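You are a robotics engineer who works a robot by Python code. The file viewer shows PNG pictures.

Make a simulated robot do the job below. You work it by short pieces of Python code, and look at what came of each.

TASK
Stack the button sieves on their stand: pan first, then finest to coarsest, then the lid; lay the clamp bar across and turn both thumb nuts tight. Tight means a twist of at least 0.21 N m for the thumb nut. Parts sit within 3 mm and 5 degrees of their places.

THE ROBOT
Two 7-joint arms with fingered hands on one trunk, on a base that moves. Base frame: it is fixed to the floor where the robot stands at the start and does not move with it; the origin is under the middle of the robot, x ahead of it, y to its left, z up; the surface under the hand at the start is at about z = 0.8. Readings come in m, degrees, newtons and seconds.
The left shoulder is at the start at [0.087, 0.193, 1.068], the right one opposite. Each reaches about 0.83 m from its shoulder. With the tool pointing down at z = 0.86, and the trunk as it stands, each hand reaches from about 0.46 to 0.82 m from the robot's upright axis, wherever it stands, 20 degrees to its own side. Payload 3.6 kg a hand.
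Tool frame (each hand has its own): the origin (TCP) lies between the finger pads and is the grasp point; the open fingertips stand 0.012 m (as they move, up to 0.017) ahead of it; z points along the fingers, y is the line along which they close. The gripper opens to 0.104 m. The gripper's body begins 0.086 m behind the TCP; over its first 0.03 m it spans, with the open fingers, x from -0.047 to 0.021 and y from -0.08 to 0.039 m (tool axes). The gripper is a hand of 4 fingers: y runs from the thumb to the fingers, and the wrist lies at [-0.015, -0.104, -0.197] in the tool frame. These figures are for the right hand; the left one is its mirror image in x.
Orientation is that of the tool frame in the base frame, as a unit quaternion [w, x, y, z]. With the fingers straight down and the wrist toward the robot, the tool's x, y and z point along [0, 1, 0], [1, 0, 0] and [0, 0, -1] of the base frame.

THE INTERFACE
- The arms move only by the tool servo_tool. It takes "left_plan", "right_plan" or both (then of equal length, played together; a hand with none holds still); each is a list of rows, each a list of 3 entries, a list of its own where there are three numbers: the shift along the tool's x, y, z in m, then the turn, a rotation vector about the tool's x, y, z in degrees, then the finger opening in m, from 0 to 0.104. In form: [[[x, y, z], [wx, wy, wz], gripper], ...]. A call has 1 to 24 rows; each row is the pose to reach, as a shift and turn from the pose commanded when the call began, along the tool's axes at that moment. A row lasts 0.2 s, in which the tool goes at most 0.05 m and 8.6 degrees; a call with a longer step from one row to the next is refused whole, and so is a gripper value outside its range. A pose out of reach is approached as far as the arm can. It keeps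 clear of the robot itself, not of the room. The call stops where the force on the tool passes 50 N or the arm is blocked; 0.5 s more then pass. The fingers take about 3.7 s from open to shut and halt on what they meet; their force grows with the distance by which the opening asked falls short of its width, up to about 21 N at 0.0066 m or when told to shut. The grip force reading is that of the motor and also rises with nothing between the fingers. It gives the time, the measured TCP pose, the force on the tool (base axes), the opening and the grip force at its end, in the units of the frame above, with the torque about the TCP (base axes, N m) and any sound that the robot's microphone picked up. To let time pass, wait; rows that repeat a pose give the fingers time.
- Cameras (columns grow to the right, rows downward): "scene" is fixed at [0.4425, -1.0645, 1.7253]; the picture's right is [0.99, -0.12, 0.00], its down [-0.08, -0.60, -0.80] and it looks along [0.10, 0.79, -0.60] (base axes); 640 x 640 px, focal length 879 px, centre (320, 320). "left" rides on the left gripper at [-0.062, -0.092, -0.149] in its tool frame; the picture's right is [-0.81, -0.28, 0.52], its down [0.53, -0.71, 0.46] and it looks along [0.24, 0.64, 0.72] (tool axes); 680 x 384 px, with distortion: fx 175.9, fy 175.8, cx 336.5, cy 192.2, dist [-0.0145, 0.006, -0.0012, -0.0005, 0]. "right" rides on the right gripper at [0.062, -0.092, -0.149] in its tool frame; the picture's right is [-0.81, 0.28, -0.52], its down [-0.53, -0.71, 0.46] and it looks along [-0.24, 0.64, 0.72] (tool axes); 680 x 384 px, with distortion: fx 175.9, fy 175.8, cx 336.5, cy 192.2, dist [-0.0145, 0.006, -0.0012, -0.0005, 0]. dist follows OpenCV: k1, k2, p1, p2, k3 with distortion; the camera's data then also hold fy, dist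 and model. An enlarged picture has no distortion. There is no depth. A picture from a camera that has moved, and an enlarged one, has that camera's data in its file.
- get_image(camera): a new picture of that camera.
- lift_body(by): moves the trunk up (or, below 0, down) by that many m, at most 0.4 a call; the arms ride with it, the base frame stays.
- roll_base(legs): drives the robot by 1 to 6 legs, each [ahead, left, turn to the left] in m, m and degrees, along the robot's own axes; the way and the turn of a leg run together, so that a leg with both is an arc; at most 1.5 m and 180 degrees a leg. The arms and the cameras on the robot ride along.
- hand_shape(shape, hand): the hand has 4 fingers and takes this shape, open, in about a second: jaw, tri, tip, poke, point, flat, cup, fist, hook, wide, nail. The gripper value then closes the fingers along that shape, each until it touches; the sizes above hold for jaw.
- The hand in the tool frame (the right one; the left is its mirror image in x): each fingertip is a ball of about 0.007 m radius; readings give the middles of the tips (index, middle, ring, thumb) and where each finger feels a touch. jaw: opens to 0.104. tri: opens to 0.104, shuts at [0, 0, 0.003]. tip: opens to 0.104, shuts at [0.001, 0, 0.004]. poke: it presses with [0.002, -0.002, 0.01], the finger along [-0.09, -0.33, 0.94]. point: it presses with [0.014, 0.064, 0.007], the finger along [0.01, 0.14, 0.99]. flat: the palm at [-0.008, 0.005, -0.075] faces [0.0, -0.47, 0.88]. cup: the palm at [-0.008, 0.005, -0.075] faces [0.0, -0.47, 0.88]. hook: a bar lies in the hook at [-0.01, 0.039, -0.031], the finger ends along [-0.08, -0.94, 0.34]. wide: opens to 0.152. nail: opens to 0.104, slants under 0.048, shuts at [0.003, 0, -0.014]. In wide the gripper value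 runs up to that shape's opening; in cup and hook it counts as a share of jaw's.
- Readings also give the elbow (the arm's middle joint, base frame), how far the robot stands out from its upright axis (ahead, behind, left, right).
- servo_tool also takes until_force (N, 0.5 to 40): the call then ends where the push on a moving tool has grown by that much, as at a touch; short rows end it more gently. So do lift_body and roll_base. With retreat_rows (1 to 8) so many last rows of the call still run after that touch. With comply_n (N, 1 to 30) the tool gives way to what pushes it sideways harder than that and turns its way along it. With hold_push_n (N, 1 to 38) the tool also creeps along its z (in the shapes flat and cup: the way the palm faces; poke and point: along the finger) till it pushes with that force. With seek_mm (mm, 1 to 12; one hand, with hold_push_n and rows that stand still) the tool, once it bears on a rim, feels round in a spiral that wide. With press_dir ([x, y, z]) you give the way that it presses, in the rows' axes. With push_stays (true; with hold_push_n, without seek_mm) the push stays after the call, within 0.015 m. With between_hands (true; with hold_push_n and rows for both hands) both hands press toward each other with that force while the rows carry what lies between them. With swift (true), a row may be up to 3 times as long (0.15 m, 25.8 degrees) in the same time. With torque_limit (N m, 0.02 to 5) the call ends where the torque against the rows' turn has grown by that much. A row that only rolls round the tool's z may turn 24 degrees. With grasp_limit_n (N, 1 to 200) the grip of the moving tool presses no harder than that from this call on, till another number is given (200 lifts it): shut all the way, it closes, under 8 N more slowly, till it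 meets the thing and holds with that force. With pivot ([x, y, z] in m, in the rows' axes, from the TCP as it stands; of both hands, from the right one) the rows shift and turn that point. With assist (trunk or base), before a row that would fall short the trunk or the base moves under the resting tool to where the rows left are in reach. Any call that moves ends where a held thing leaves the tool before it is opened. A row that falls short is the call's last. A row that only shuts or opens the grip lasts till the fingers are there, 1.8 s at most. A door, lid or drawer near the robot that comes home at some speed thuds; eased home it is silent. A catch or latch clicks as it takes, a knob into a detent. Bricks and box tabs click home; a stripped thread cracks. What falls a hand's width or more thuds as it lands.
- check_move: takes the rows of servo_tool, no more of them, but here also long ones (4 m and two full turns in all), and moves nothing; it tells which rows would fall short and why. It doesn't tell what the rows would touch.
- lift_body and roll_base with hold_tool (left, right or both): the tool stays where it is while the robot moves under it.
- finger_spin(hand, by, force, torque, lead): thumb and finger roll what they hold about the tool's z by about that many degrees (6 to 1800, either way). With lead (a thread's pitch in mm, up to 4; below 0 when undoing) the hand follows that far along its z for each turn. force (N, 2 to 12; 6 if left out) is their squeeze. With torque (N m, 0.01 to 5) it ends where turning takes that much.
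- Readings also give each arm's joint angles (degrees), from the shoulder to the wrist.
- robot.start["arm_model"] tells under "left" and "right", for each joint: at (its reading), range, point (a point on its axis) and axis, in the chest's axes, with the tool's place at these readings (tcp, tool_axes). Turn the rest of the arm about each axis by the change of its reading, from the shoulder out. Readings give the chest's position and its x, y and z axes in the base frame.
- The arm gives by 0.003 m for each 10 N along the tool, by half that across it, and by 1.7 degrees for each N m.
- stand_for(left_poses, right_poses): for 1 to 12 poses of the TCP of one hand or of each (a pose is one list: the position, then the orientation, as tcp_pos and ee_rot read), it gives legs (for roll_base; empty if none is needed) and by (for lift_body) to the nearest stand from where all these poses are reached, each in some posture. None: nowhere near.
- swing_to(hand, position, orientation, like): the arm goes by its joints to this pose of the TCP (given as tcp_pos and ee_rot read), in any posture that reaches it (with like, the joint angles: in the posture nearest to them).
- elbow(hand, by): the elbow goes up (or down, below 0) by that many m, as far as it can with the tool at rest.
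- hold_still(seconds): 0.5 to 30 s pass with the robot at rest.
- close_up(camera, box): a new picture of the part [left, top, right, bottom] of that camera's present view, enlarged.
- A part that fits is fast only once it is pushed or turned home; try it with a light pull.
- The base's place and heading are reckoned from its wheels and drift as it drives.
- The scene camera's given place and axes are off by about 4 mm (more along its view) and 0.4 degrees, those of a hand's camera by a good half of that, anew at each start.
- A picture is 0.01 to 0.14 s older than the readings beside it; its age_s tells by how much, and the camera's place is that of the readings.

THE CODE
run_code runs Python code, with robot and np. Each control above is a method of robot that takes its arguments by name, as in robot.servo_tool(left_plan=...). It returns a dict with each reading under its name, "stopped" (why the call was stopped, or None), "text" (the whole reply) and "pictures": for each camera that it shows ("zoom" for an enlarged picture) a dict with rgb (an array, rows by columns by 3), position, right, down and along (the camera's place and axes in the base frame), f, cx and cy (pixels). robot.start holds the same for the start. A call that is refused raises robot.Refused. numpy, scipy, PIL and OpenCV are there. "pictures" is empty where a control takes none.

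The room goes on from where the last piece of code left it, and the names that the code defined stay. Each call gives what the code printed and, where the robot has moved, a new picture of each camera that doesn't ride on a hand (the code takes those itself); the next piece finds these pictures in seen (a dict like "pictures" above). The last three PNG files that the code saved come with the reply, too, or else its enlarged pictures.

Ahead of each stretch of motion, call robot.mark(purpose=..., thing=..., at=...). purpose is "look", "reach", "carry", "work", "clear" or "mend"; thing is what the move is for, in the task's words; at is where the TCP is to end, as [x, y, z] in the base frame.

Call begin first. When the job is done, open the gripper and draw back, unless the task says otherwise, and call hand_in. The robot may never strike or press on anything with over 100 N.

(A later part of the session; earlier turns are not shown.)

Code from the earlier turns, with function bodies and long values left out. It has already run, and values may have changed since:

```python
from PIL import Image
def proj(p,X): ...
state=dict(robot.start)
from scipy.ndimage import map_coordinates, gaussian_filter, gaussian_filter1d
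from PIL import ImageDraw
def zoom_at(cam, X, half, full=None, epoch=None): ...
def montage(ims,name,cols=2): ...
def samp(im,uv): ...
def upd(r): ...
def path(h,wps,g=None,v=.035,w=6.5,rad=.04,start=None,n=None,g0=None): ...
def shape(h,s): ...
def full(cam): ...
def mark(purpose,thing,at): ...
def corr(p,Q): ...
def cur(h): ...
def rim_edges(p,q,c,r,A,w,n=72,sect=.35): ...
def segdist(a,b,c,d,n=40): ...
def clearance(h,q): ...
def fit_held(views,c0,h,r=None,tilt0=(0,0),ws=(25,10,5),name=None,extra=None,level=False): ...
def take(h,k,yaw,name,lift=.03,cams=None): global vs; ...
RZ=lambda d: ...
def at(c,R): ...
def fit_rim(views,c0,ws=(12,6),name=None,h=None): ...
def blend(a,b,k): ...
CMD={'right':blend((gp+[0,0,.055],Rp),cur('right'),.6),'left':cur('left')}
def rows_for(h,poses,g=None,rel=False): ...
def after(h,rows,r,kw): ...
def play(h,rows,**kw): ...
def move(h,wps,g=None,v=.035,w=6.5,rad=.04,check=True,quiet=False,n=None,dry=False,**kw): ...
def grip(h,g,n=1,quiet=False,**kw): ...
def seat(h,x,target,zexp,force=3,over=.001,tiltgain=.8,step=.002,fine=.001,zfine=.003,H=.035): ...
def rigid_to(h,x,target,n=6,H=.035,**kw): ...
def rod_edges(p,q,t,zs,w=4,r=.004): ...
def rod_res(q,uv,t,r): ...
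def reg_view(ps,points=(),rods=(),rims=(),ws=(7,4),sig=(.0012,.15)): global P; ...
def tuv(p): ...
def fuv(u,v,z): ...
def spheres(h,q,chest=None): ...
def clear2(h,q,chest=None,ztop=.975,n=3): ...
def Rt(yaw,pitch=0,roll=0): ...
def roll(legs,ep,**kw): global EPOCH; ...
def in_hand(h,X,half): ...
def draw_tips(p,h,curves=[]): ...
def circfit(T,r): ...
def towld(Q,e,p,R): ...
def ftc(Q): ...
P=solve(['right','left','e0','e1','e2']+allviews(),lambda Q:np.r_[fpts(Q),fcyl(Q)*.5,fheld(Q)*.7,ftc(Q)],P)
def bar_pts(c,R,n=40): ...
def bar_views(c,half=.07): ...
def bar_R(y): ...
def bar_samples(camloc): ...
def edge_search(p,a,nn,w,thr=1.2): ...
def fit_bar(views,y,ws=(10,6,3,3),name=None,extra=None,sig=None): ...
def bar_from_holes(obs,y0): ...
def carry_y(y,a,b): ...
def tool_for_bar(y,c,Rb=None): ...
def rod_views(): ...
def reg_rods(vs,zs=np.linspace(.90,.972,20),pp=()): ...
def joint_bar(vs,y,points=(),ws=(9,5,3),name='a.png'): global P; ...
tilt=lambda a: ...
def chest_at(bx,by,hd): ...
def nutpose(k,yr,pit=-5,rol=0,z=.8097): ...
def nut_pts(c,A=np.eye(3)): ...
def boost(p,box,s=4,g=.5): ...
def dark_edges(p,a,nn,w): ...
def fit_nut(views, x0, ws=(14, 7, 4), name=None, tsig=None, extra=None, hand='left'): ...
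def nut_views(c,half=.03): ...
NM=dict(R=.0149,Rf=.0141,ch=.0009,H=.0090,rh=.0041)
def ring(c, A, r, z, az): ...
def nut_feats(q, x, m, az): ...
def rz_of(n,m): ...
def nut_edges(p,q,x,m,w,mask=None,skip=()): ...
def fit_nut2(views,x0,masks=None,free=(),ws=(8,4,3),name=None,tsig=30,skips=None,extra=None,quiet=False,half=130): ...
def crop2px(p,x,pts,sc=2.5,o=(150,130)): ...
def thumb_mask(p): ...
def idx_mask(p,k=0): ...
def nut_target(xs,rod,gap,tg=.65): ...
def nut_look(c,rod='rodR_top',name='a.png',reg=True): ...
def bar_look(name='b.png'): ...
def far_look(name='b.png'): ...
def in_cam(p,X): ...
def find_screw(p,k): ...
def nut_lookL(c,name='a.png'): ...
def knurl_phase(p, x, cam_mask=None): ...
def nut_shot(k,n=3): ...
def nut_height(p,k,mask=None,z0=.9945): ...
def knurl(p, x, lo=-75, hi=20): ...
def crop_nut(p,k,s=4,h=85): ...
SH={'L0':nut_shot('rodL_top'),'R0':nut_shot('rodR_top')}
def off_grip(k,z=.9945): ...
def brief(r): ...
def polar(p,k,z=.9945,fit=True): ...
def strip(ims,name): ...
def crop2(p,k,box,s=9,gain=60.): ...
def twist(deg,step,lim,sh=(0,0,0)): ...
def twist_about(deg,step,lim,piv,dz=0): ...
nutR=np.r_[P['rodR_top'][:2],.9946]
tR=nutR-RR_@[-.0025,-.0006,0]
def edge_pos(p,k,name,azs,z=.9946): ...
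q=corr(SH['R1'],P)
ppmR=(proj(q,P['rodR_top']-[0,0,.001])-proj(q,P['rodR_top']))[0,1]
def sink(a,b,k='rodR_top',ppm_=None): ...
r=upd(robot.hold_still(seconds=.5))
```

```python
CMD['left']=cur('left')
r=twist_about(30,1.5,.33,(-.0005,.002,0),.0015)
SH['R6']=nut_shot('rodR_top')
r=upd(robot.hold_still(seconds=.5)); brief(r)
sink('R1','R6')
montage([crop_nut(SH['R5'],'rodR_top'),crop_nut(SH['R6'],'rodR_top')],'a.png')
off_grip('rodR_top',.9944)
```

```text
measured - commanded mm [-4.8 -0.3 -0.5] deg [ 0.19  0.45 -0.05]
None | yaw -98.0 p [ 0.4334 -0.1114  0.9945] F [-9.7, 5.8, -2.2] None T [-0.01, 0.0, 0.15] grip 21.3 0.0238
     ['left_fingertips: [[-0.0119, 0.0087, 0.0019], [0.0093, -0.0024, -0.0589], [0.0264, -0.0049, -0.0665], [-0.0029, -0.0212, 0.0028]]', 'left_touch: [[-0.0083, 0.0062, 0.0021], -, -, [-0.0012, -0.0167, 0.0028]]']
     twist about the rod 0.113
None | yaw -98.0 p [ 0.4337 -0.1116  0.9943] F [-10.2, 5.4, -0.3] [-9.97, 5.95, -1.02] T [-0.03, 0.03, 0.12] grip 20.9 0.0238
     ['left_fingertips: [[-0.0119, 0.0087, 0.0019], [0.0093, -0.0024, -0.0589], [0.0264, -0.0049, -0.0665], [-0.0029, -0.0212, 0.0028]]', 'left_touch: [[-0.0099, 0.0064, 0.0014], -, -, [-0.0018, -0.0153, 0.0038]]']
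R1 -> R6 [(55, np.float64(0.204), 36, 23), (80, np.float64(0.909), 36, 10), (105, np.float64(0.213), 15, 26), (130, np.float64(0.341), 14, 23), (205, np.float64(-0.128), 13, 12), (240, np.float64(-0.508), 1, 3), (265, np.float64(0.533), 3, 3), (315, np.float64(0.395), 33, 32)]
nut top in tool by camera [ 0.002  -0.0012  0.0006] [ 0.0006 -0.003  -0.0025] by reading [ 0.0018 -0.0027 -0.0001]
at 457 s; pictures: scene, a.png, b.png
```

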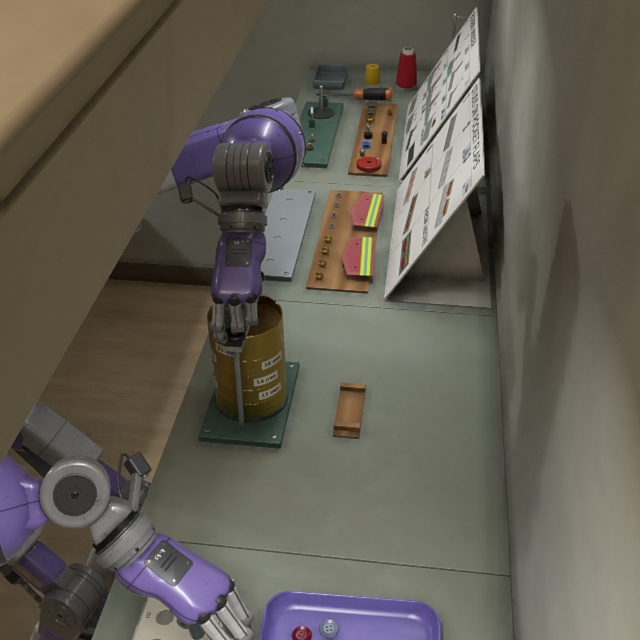

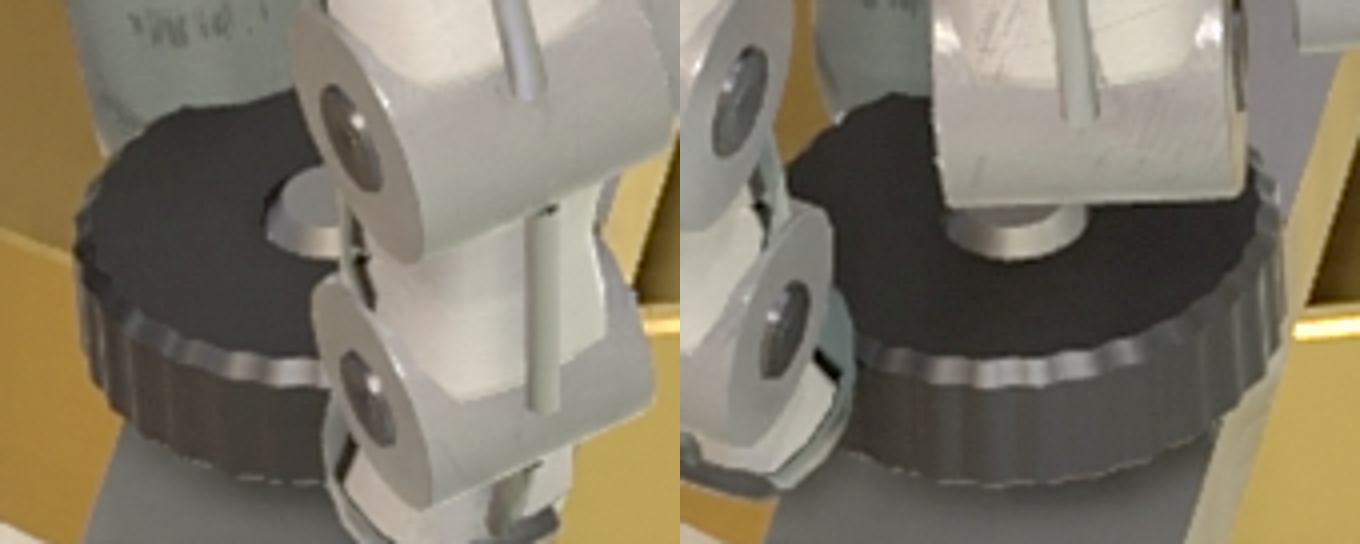

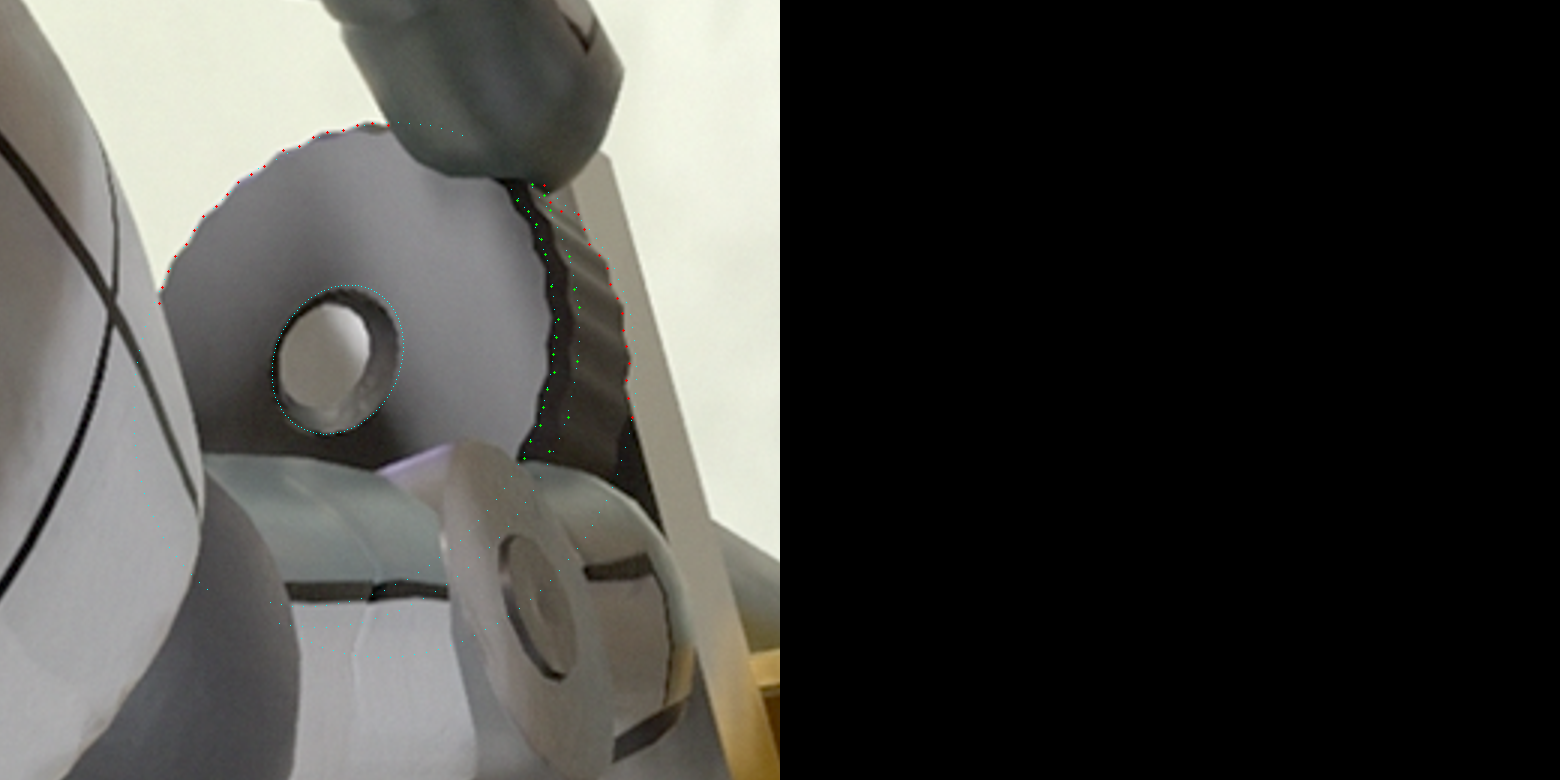

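```python
mark('mend','thumb nut',nutR)
pc,Rc_=CMD['left']; pm=cur('left')[0]; true=pc+(pc-pm)*.35/.65; CMD['left']=(true,Rc_); print(true)
ctr=np.array([.4358,-.1100,.9950])
poses=[(true*.5+ctr*.5,Rc_),(ctr,Rc_),(ctr,Rc_),(ctr,Rc_)]+path('left',[(ctr+[0,0,.016],Rt(-85,0)),(ctr+[0,0,.02],Rt(-20,0))],w=7.6,v=.008,rad=.005,start=(ctr,Rc_))
r=play('left',rows_for('left',poses,g=.045)); brief(r)
CMD['left']=cur('left')
r=shape('left','tri'); brief(r)
SH['R7']=nut_shot('rodR_top'); sink('R1','R7')
montage([crop_nut(SH['R6'],'rodR_top'),crop_nut(SH['R7'],'rodR_top')],'a.png')
```

```text
[ 0.438  -0.1111  0.9951]
  measured - commanded mm [ 0.1 -3.   0.6] deg [ 0.09  0.06 -0.1 ]
None | yaw -20.1 p [ 0.4359 -0.113   1.0156] F [-0.3, -0.3, 1.2] None T [0.02, 0.0, -0.03] grip 0.0 0.0455
     ['left_fingertips: [[0.0007, 0.0303, 0.0042], [0.0095, -0.003, -0.0485], [0.0242, -0.0069, -0.056], [-0.0001, -0.0303, 0.0031]]']
None | yaw -20.1 p [ 0.436  -0.113   1.0155] F [0.8, 0.0, -0.7] None T [0.01, -0.01, 0.0] grip 0.0 0.0985
     ['left_fingertips: [[-0.0075, 0.0562, 0.0047], [0.0091, 0.0551, 0.0046], [0.0242, -0.0069, -0.056], [0.0, -0.0589, 0.0017]]']
R1 -> R7 [(55, np.float64(0.15), 36, 42), (80, np.float64(0.15), 36, 42), (105, np.float64(0.18), 15, 19), (130, np.float64(0.079), 14, 20), (205, np.float64(0.123), 13, 15), (240, np.float64(-0.502), 1, 3), (265, np.float64(0.69), 3, 3), (315, np.float64(0.277), 33, 32)]
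at 462 s; pictures: scene, a.png
```

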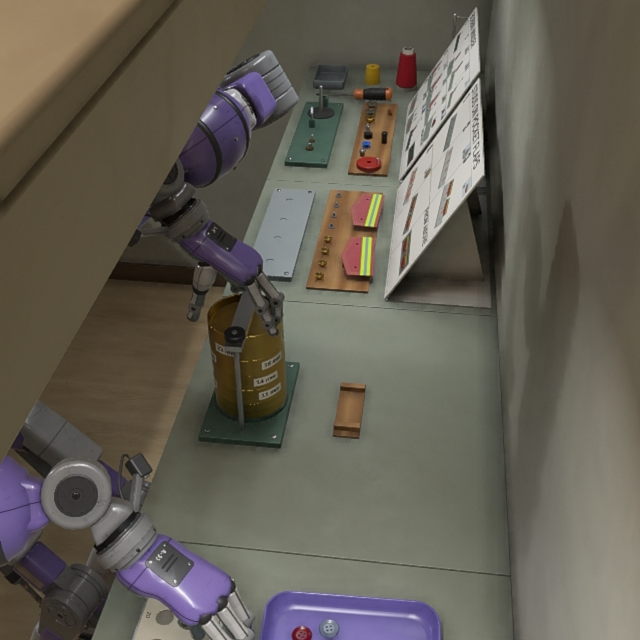

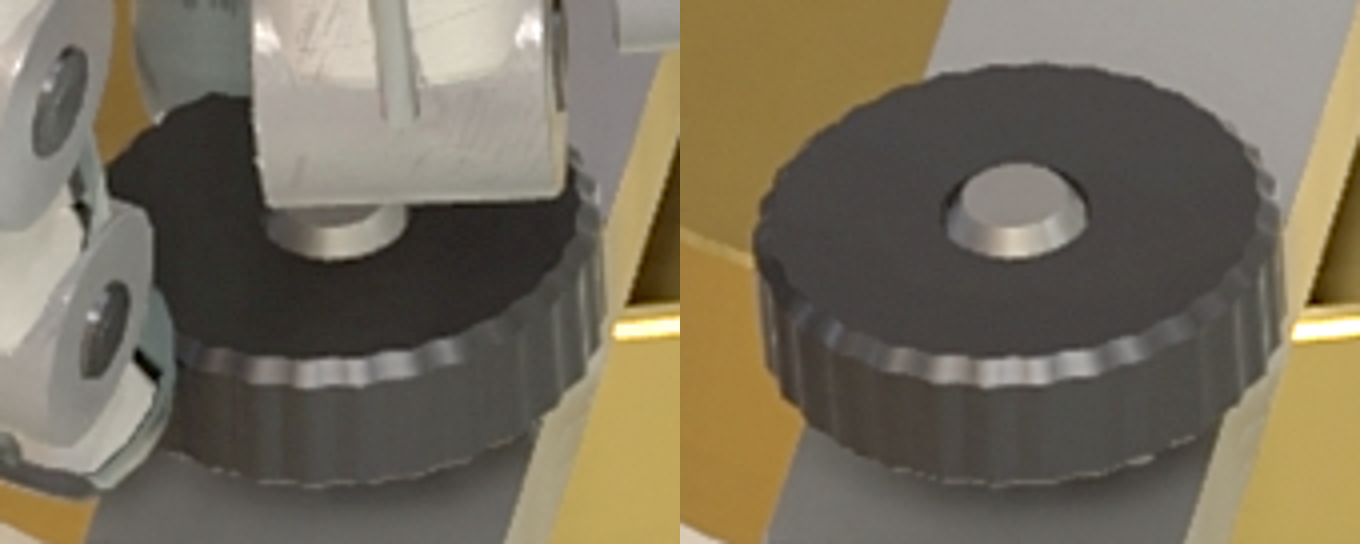

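```python
RT=Rt(-15,0); tT=np.r_[P['rodR_top'][:2],.9938]-RT@[-.0005,0,0]
mark('reach','thumb nut',tT)
poses=path('left',[(tT+[0,0,.008],RT),(tT,RT)],n=10,v=.004,rad=.004,start=CMD['left'])
r=play('left',rows_for('left',poses,g=list(np.linspace(.095,.042,10)))); brief(r)
off_grip('rodR_top',.9944)
pz=zoom_at('left',nutR,.035,full('left')); ps=zoom_at('scene',nutR,.035)
montage([draw_tips(p,'left',[(proj(corr(p,P),nut_pts(nutR)),'cyan')]) for p in (pz,ps)],'a.png')
```

```text
measured - commanded mm [-1.4 -0.7  1.5] deg [-0.   -0.   -0.11]
None | yaw -15.1 p [ 0.4345 -0.1094  0.9953] F [-0.6, -0.1, 0.2] None T [0.0, 0.0, -0.01] grip 0.0 0.0417
     ['left_fingertips: [[-0.008, 0.0274, 0.0036], [0.0097, 0.028, 0.004], [0.0242, -0.0069, -0.056], [-0.0003, -0.0282, 0.0036]]']
nut top in tool by camera [-0.0013  0.0016  0.    ] [-0.0016  0.0012 -0.0006] by reading [0.0006 0.0012 0.0009]
at 465 s; pictures: scene, b.png, a.png
```

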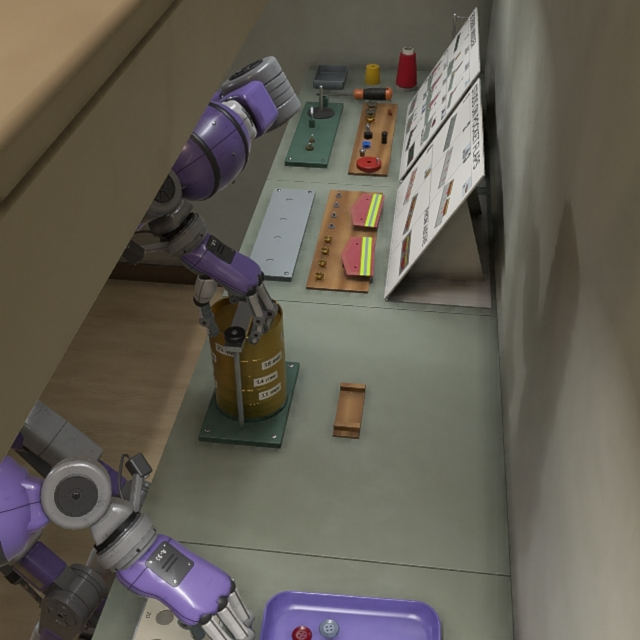

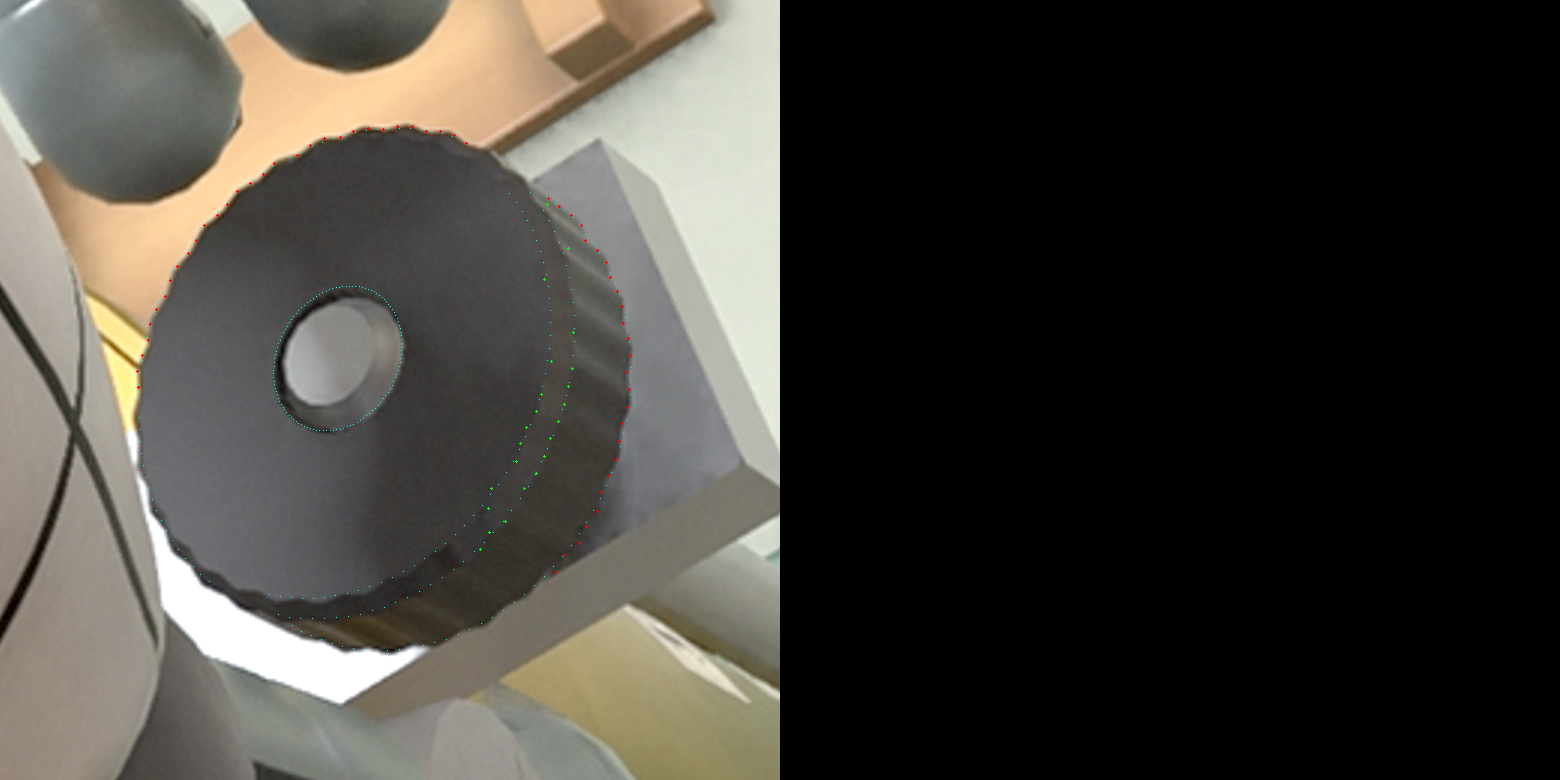

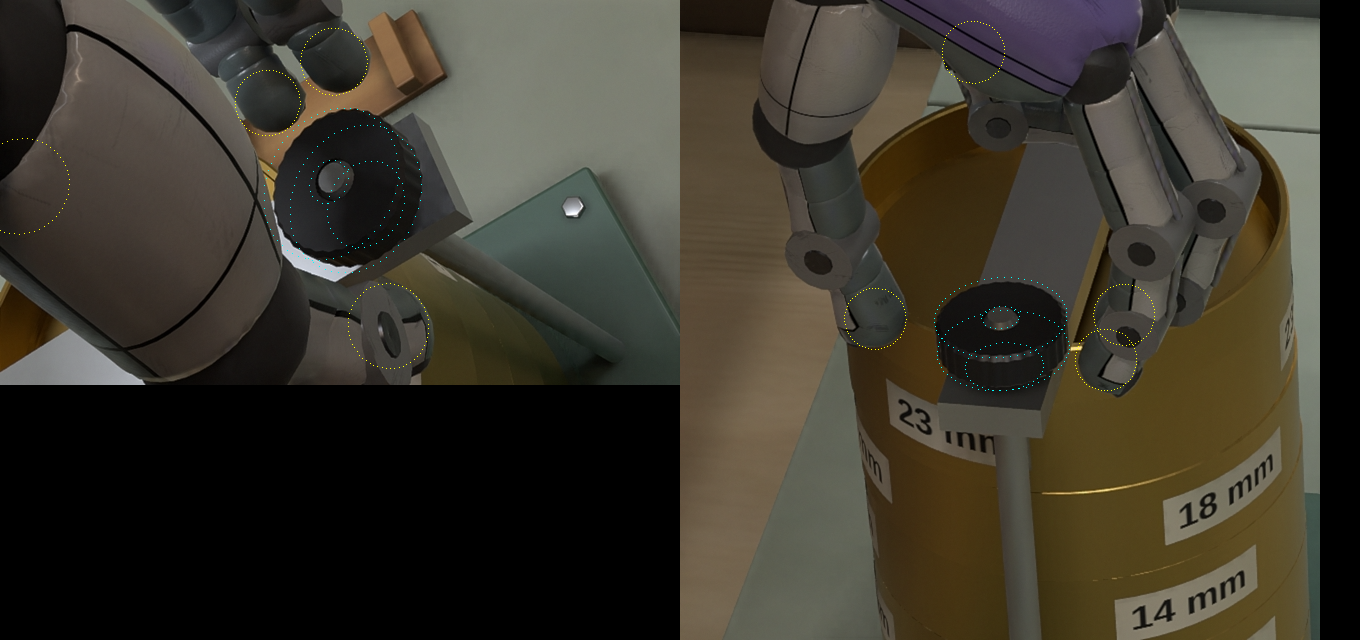

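```python
d=[-.0003,.0014,.0012]
r=play('left',[[d,[0,0,0],g] for g in [.036,0,0,0,0]],grasp_limit_n=200); brief(r)
T0=r['left_torque'][2]
SH['R8']=nut_shot('rodR_top')
tips=np.array(state['left_fingertips'])
assert abs(tips[0,0])<.014 and abs(tips[1,0])<.015 and r['left_grip_force']>15, 'grip looks off'
mark('work','thumb nut',tT)
CMD['left']=cur('left')
r=twist_about(15,1.5,max(.05,.30-T0),(-.001,.002,0),0)
SH['R9']=nut_shot('rodR_top')
sink('R7','R8'); sink('R7','R9')
montage([crop_nut(SH[k],'rodR_top') for k in('R7','R8','R9')],'a.png')
```

```text
measured - commanded mm [ 0.4  0.2 -0.1] deg [-0.09 -0.07 -0.23]
None | yaw -15.3 p [ 0.4371 -0.1094  0.993 ] F [-0.1, -0.5, 0.2] [0.15, -0.48, 0.06] T [-0.05, 0.0, -0.03] grip 14.8 0.0217
     ['left_fingertips: [[-0.0092, 0.0157, 0.0043], [0.0095, 0.0167, 0.0051], [0.0247, -0.0058, -0.063], [-0.0005, -0.0199, 0.0026]]', 'left_touch: [[-0.0061, 0.0127, 0.0043], [0.0067, 0.0112, 0.0042], -, [0.0002, -0.0155, 0.0022]]']
Traceback (most recent call last):
  File "code138", line 6, in <module>
    assert abs(tips[0,0])<.014 and abs(tips[1,0])<.015 and r['left_grip_force']>15, 'grip looks off'
           ^^^^^^^^^^^^^^^^^^^^^^^^^^^^^^^^^^^^^^^^^^^^^^^^^^^^^^^^^^^^^^^^^^^^^^^
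AssertionError: grip looks off
at 467 s; pictures: scene, 824_zoom.png, 825_zoom.png, 826_zoom.png
```

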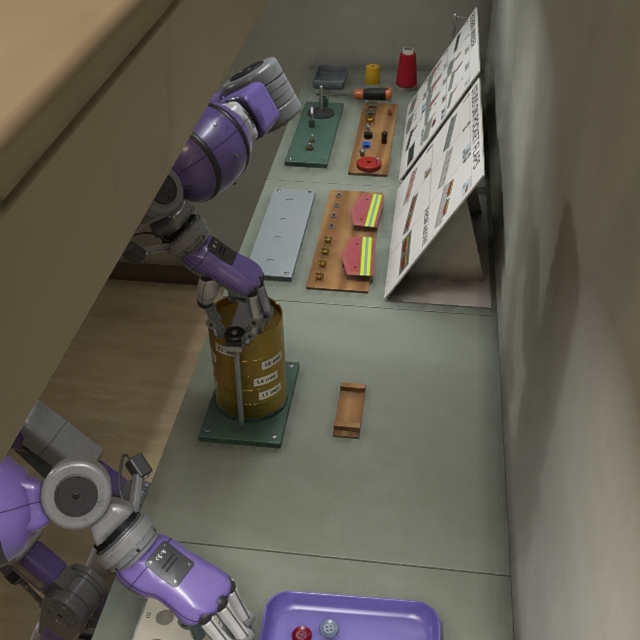

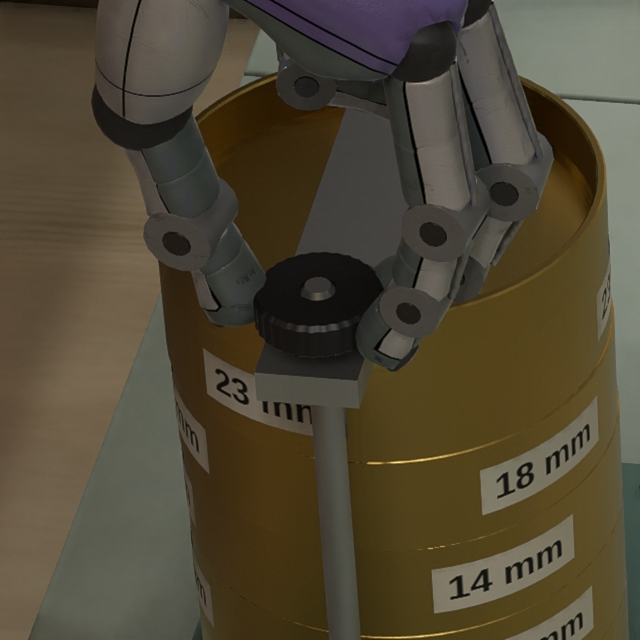

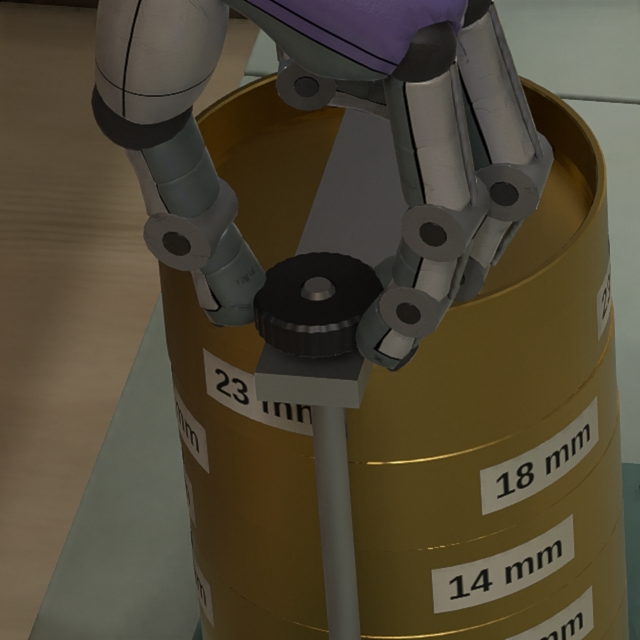

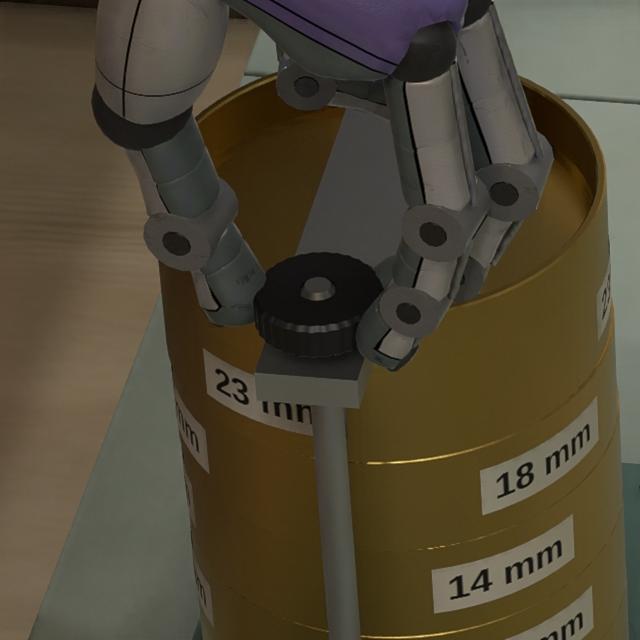

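```python
mark('work','thumb nut',tT)
CMD['left']=cur('left')
r=twist_about(15,1.5,.32,(-.0005,.002,0),0)
SH['R9']=nut_shot('rodR_top')
r=upd(robot.hold_still(seconds=.5)); brief(r)
sink('R7','R8'); sink('R7','R9')
montage([crop_nut(SH[k],'rodR_top') for k in('R8','R9')],'a.png')
```

```text
measured - commanded mm [-0.3  1.2  0.6] deg [ 0.02 -0.27  0.88]
None | yaw -29.4 p [ 0.4371 -0.1078  0.9936] F [1.0, 0.9, -0.3] None T [0.01, -0.01, 0.25] grip 20.9 0.0205
     ['left_fingertips: [[-0.0097, 0.0172, 0.0042], [0.009, 0.015, 0.0037], [0.0253, -0.004, -0.0647], [-0.0028, -0.0202, 0.0019]]', 'left_touch: [[-0.0071, 0.0126, 0.004], [0.0067, 0.011, 0.003], -, [-0.0025, -0.0154, 0.0024]]']
     twist about the rod 0.250
None | yaw -29.2 p [ 0.4371 -0.1077  0.9936] F [-0.1, 1.1, 0.5] [0.53, 0.31, 0.04] T [0.0, -0.02, 0.22] grip 21.5 0.0203
     ['left_fingertips: [[-0.0097, 0.0172, 0.0042], [0.009, 0.015, 0.0037], [0.0253, -0.004, -0.0647], [-0.0028, -0.0202, 0.0019]]', 'left_touch: [[-0.0069, 0.013, 0.0045], [0.0056, 0.012, 0.0034], -, [-0.0019, -0.0154, 0.002]]']
R7 -> R8 [(55, np.float64(0.077), 42, 46), (80, np.float64(0.064), 42, 44), (105, np.float64(0.056), 19, 21), (130, np.float64(0.124), 20, 21), (205, np.float64(0.044), 15, 13), (240, np.float64(0.013), 3, 3), (265, np.float64(0.139), 3, 2), (315, np.float64(-0.365), 32, 1)]
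R7 -> R9 [(55, np.float64(0.078), 42, 43), (80, np.float64(0.066), 42, 44), (105, np.float64(0.08), 19, 25), (130, np.float64(0.071), 20, 17), (205, np.float64(0.096), 15, 13), (240, np.float64(0.137), 3, 3), (265, np.float64(0.028), 3, 1), (315, np.float64(0.252), 32, 26)]
at 470 s; pictures: scene, a.png
```

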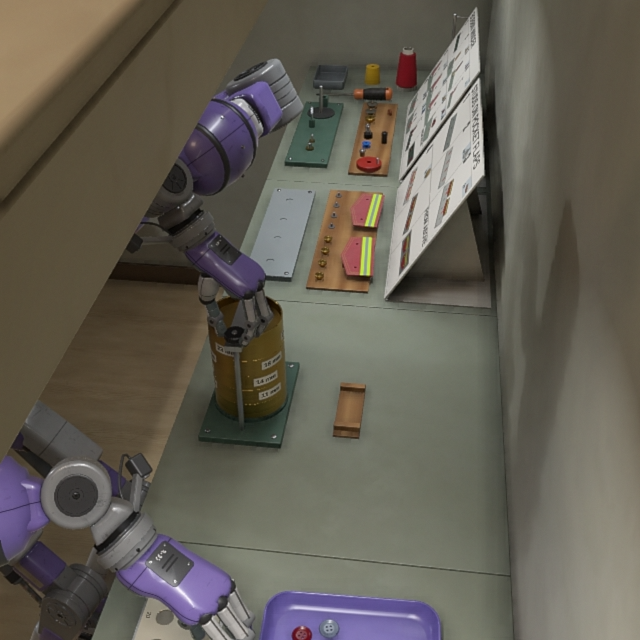

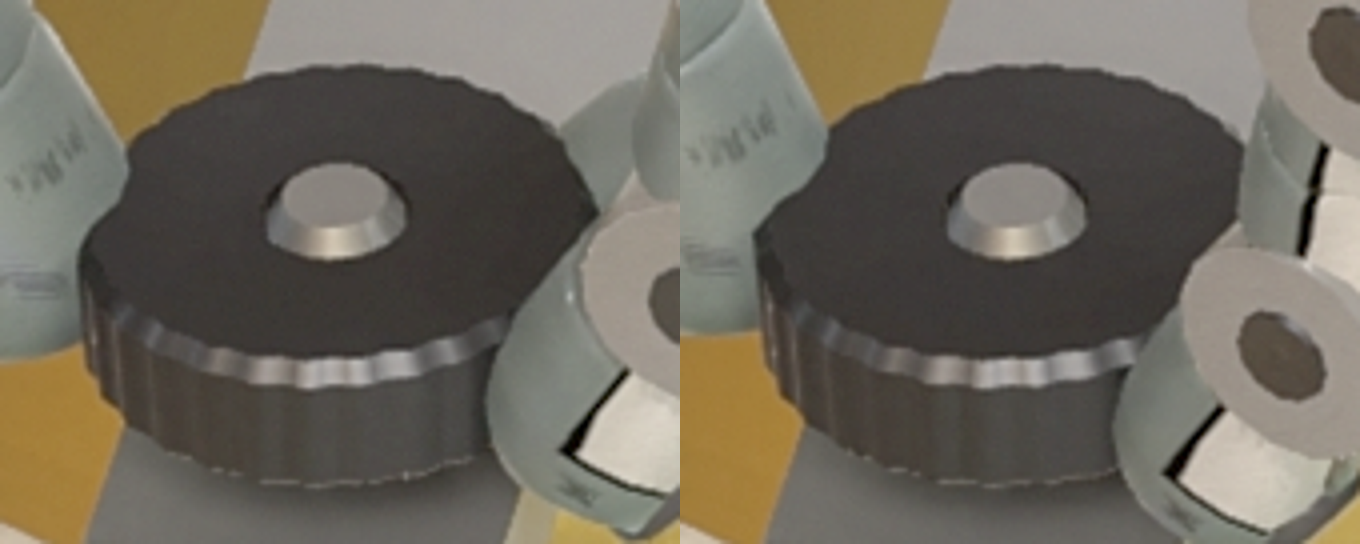

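```python
r=twist_about(10.5,1.5,.10,(-.001,.003,0),0)
SH['R10']=nut_shot('rodR_top')
r=upd(robot.hold_still(seconds=.5)); brief(r)
sink('R7','R10')
montage([crop_nut(SH[k],'rodR_top') for k in('R9','R10')],'a.png')
```

```text
measured - commanded mm [-1.2  0.1  0.5] deg [-0.09 -0.23  0.31]
None | yaw -40.2 p [ 0.4366 -0.1081  0.9937] F [-0.6, -2.4, 0.3] None T [-0.04, -0.05, 0.16] grip 20.7 0.0205
     ['left_fingertips: [[-0.0097, 0.0172, 0.0042], [0.0088, 0.0162, 0.0042], [0.0253, -0.004, -0.0647], [0.0006, -0.0204, 0.0013]]', 'left_touch: [[-0.0067, 0.013, 0.0055], [0.007, 0.012, 0.0044], -, [0.0009, -0.0148, 0.0017]]']
     twist about the rod 0.159
None | yaw -40.4 p [ 0.437  -0.1082  0.9928] F [-1.1, -4.0, 0.6] [-0.9, -3.46, 0.06] T [-0.06, -0.09, 0.15] grip 20.9 0.0205
     ['left_fingertips: [[-0.0097, 0.0172, 0.0042], [0.0088, 0.0162, 0.0042], [0.0253, -0.004, -0.0647], [0.0013, -0.0196, 0.0023]]', 'left_touch: [[-0.0065, 0.0134, 0.0054], [0.0069, 0.0126, 0.0035], -, [0.0029, -0.0151, 0.0019]]']
R7 -> R10 [(55, np.float64(0.123), 42, 46), (80, np.float64(0.136), 42, 46), (105, np.float64(0.408), 19, 26), (130, np.float64(1.036), 20, 15), (205, np.float64(0.106), 15, 10), (240, np.float64(-0.138), 3, 3), (265, np.float64(0.224), 3, 7), (315, np.float64(-0.119), 32, 2)]
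at 473 s; pictures: scene, a.png
```

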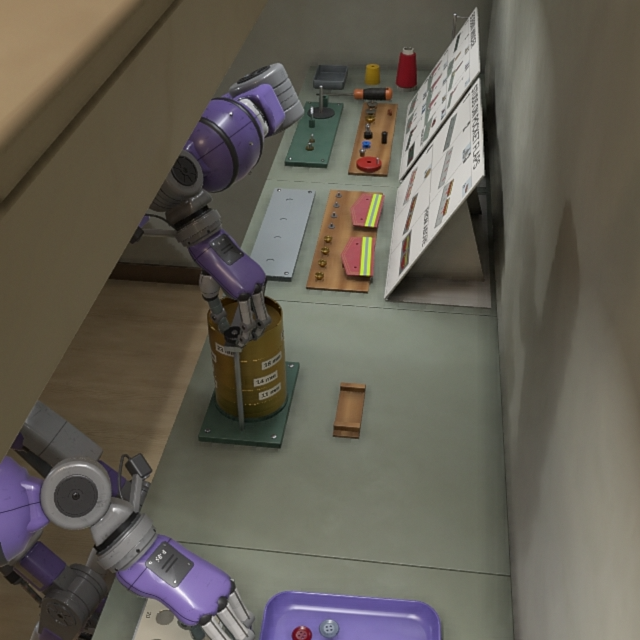

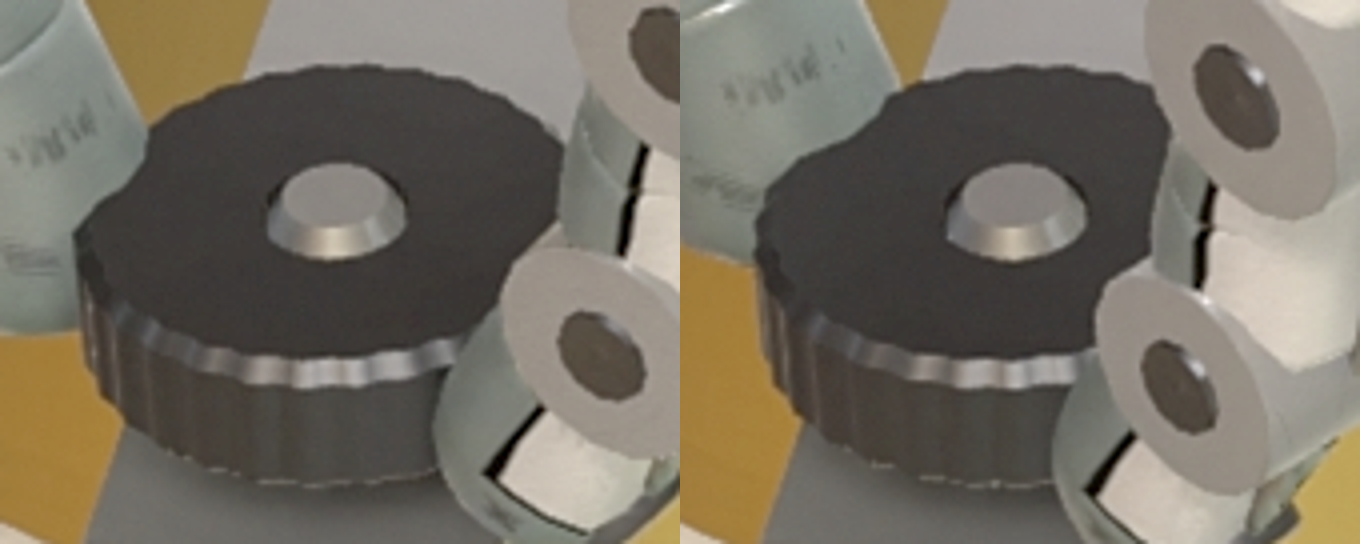

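```python
def edge_rad(p,k,name,azs,z=.9945,pol=1):
    q=corr(p,P); r_,z_=rz_of(name,NM); az=np.radians(azs); c=np.r_[P[k][:2],z]+[-.0001,0,0]; rs=r_+np.linspace(-.0012,.0012,97)
    U=np.stack([proj(q,ring(c,np.eye(3),r,z_,az)) for r in rs],1); L=samp(np.log(p['f32'].mean(2)+8),U)
    g=np.clip(gaussian_filter1d(L,6,axis=1,order=1)*pol,0,None)**3
    return (g*rs).sum(1)/(g.sum(1)+1e-30)-r_
def plot(curves,name,W=1400,H=900,xr=(0,360),dy=60,sc=1e5):
    im=Image.new('RGB',(W,H),'white'); d=ImageDraw.Draw(im)
    for a in range(xr[0],xr[1],10): x=(a-xr[0])/(xr[1]-xr[0])*W; d.line([(x,0),(x,H)],fill=(225,225,225)); d.text((x,0),str(a),fill='black')
    for i,(lab,segs) in enumerate(curves):
        y0=50+i*dy; d.text((0,y0-20),lab,fill='red'); d.line([(0,y0),(W,y0)],fill=(200,200,255))
        for a,v in segs: d.line([((x-xr[0])/(xr[1]-xr[0])*W,y0-np.clip(y*sc,-45,45)) for x,y in zip(a,v)],fill='black')
    im.save(name)
a1=np.arange(40,140,.5); a2=np.arange(205,315,.5)
ks=['R1','R2','R3','R4','R5','R6','R7','R8','R9','R10']
plot([(k,[(a1,edge_rad(SH[k],'rodR_top','topfar',a1)),(a2-60,edge_rad(SH[k],'rodR_top','chnear',a2,pol=-1))]) for k in ks],'a.png',xr=(30,260),dy=85,sc=1.2e5)
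```

```text
at 473 s; pictures: a.png
```

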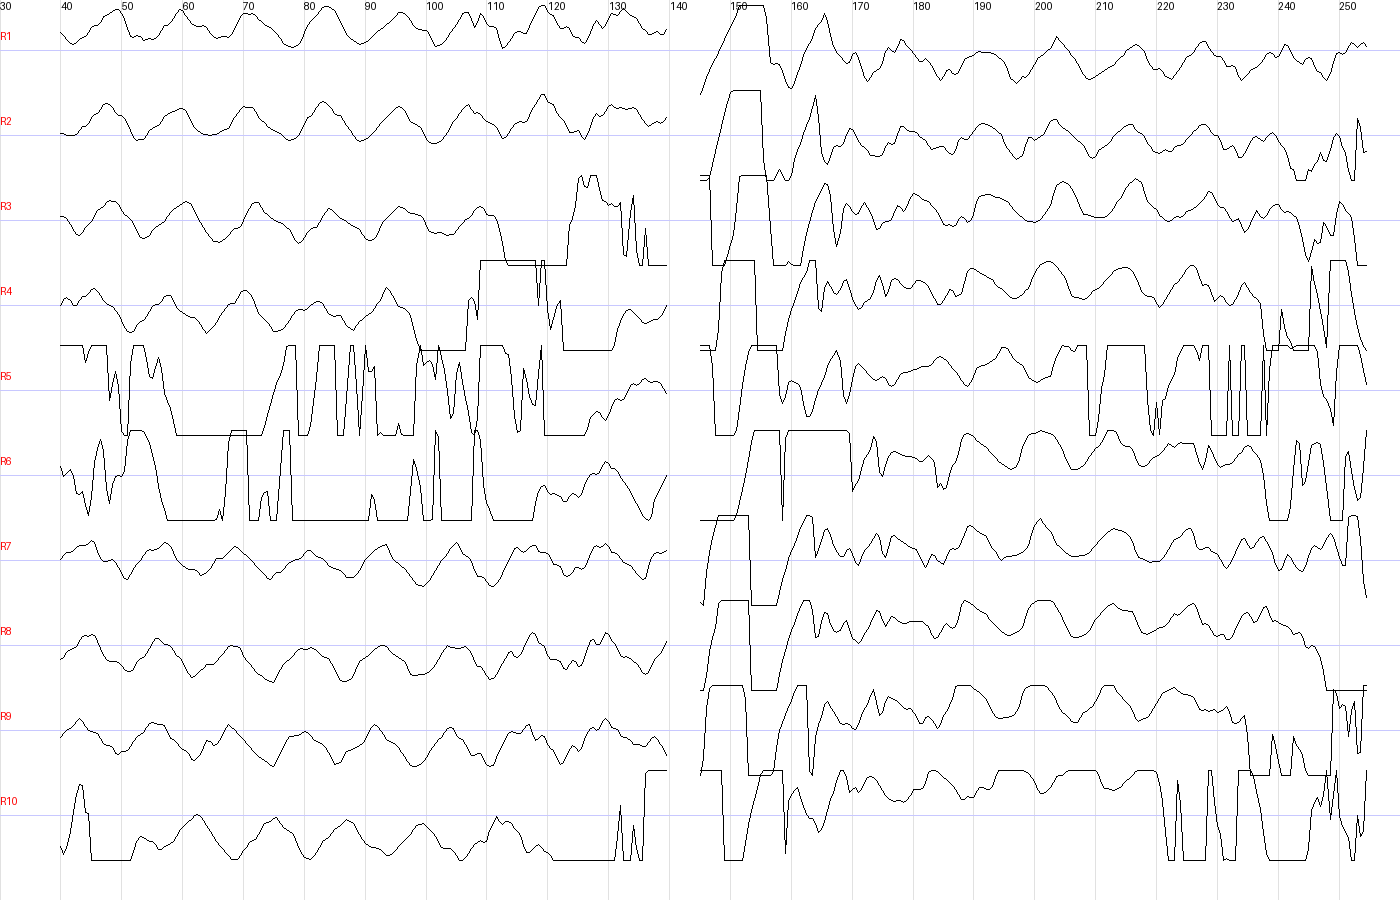

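```python
def phase(k,rod='rodR_top',segs=(('topfar',58,94,1),('topfar',82,118,1),('chnear',240,276,-1))):
    o=[]
    for nm,lo,hi,pol in segs:
        a=np.arange(lo,hi,.5); v=edge_rad(SH[k],rod,nm,a,pol=pol); v=np.clip(v-np.median(v),-.0003,.0003); z=(v*np.exp(30j*np.radians(a))).mean()
        o.append((round(float(np.degrees(np.angle(z))/30%12),1),round(float(abs(z)*2**.5/v.std()),2)))
    return o
r=twist_about(9,1.5,.17,(0,-.002,0),.0005)
SH['R11']=nut_shot('rodR_top')
for k in('R7','R8','R9','R10','R11'): print(k,phase(k))
montage([crop_nut(SH[k],'rodR_top') for k in('R10','R11')],'a.png')
```

```text
measured - commanded mm [ 0.3 -0.  -1.2] deg [ 0.01 -0.01  0.11]
None | yaw -49.2 p [ 0.4374 -0.1084  0.9927] F [-2.8, -3.8, 0.9] None T [-0.02, 0.01, 0.17] grip 20.8 0.0212
     ['left_fingertips: [[-0.0088, 0.0165, 0.0038], [0.0088, 0.0162, 0.0042], [0.0253, -0.004, -0.0647], [0.0008, -0.0201, 0.0019]]', 'left_touch: [[-0.0069, 0.0129, 0.0049], [0.0075, 0.0119, 0.0042], -, [0.0024, -0.0151, 0.0026]]']
     twist about the rod 0.166
R7 [(8.7, 0.96), (8.7, 0.95), (9.4, 0.92)]
R8 [(8.4, 0.95), (8.8, 0.94), (9.5, 0.95)]
R9 [(7.8, 0.95), (7.9, 0.96), (8.6, 0.96)]
R10 [(2.6, 0.96), (3.5, 0.89), (3.7, 0.83)]
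R11 [(5.7, 0.46), (4.5, 0.2), (5.2, 0.47)]
at 474 s; pictures: scene, a.png
```

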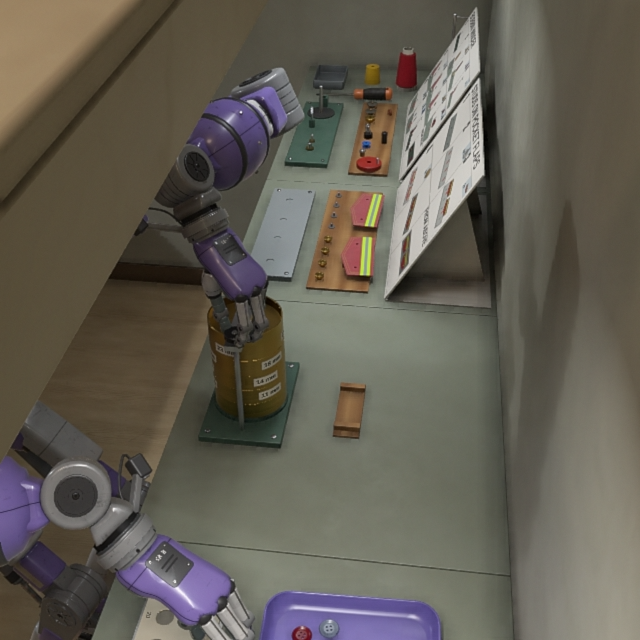

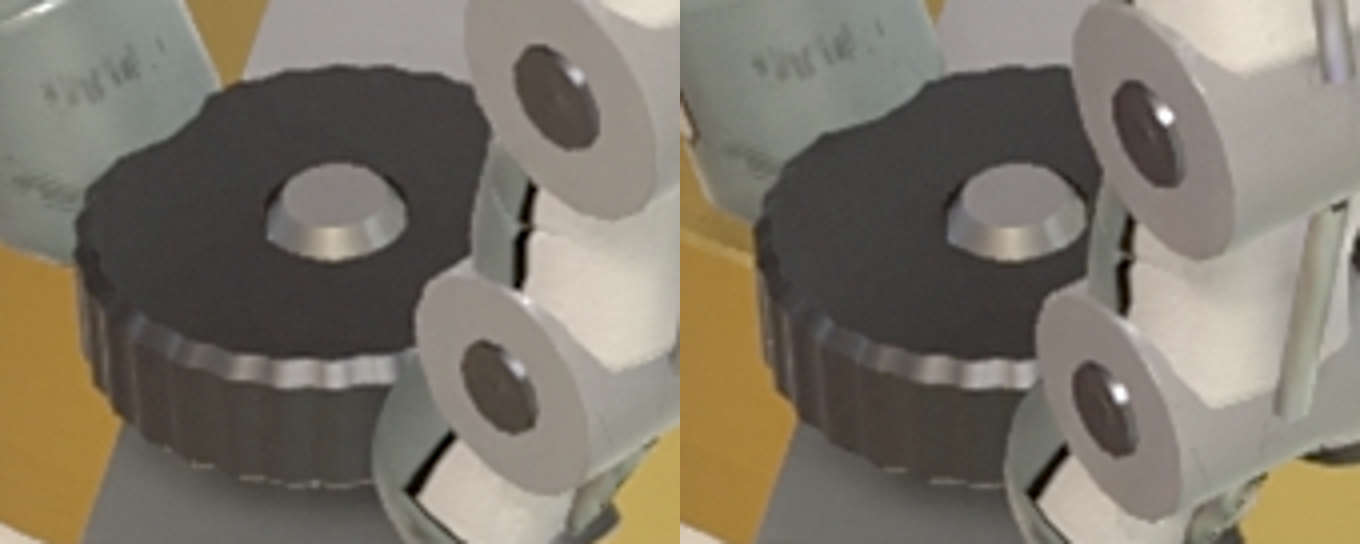

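```python
r=twist_about(12,1.5,.15,(0,0,0),.0013)
SH['R12']=nut_shot('rodR_top')
sg=(('chnear',228,252,-1),('topfar',130,154,1),('chfar',160,184,1))
for k in('R7','R10','R11','R12'): print(k,phase(k,segs=sg))
montage([crop_nut(SH[k],'rodR_top') for k in('R11','R12')],'a.png')
```

```text
measured - commanded mm [ 0.2  0.3 -1.2] deg [0.24 0.02 0.29]
None | yaw -61.0 p [ 0.4374 -0.1081  0.9936] F [2.6, -1.1, -1.8] None T [0.0, -0.06, 0.24] grip 21.1 0.0201
     ['left_fingertips: [[-0.0101, 0.0169, 0.0042], [0.0083, 0.0147, 0.0043], [0.0253, -0.004, -0.0647], [-0.0007, -0.0201, 0.0024]]', 'left_touch: [[-0.0085, 0.0129, 0.0036], [0.0063, 0.0114, 0.0035], -, [-0.0009, -0.0149, 0.0017]]']
     twist about the rod 0.236
R7 [(9.1, 0.75), (9.4, 0.45), (8.5, 0.59)]
R10 [(3.5, 0.73), (6.6, 0.61), (3.3, 0.97)]
R11 [(7.0, 0.49), (8.0, 0.35), (5.8, 0.81)]
R12 [(11.9, 0.58), (5.8, 0.36), (0.1, 0.97)]
at 477 s; pictures: scene, a.png
```

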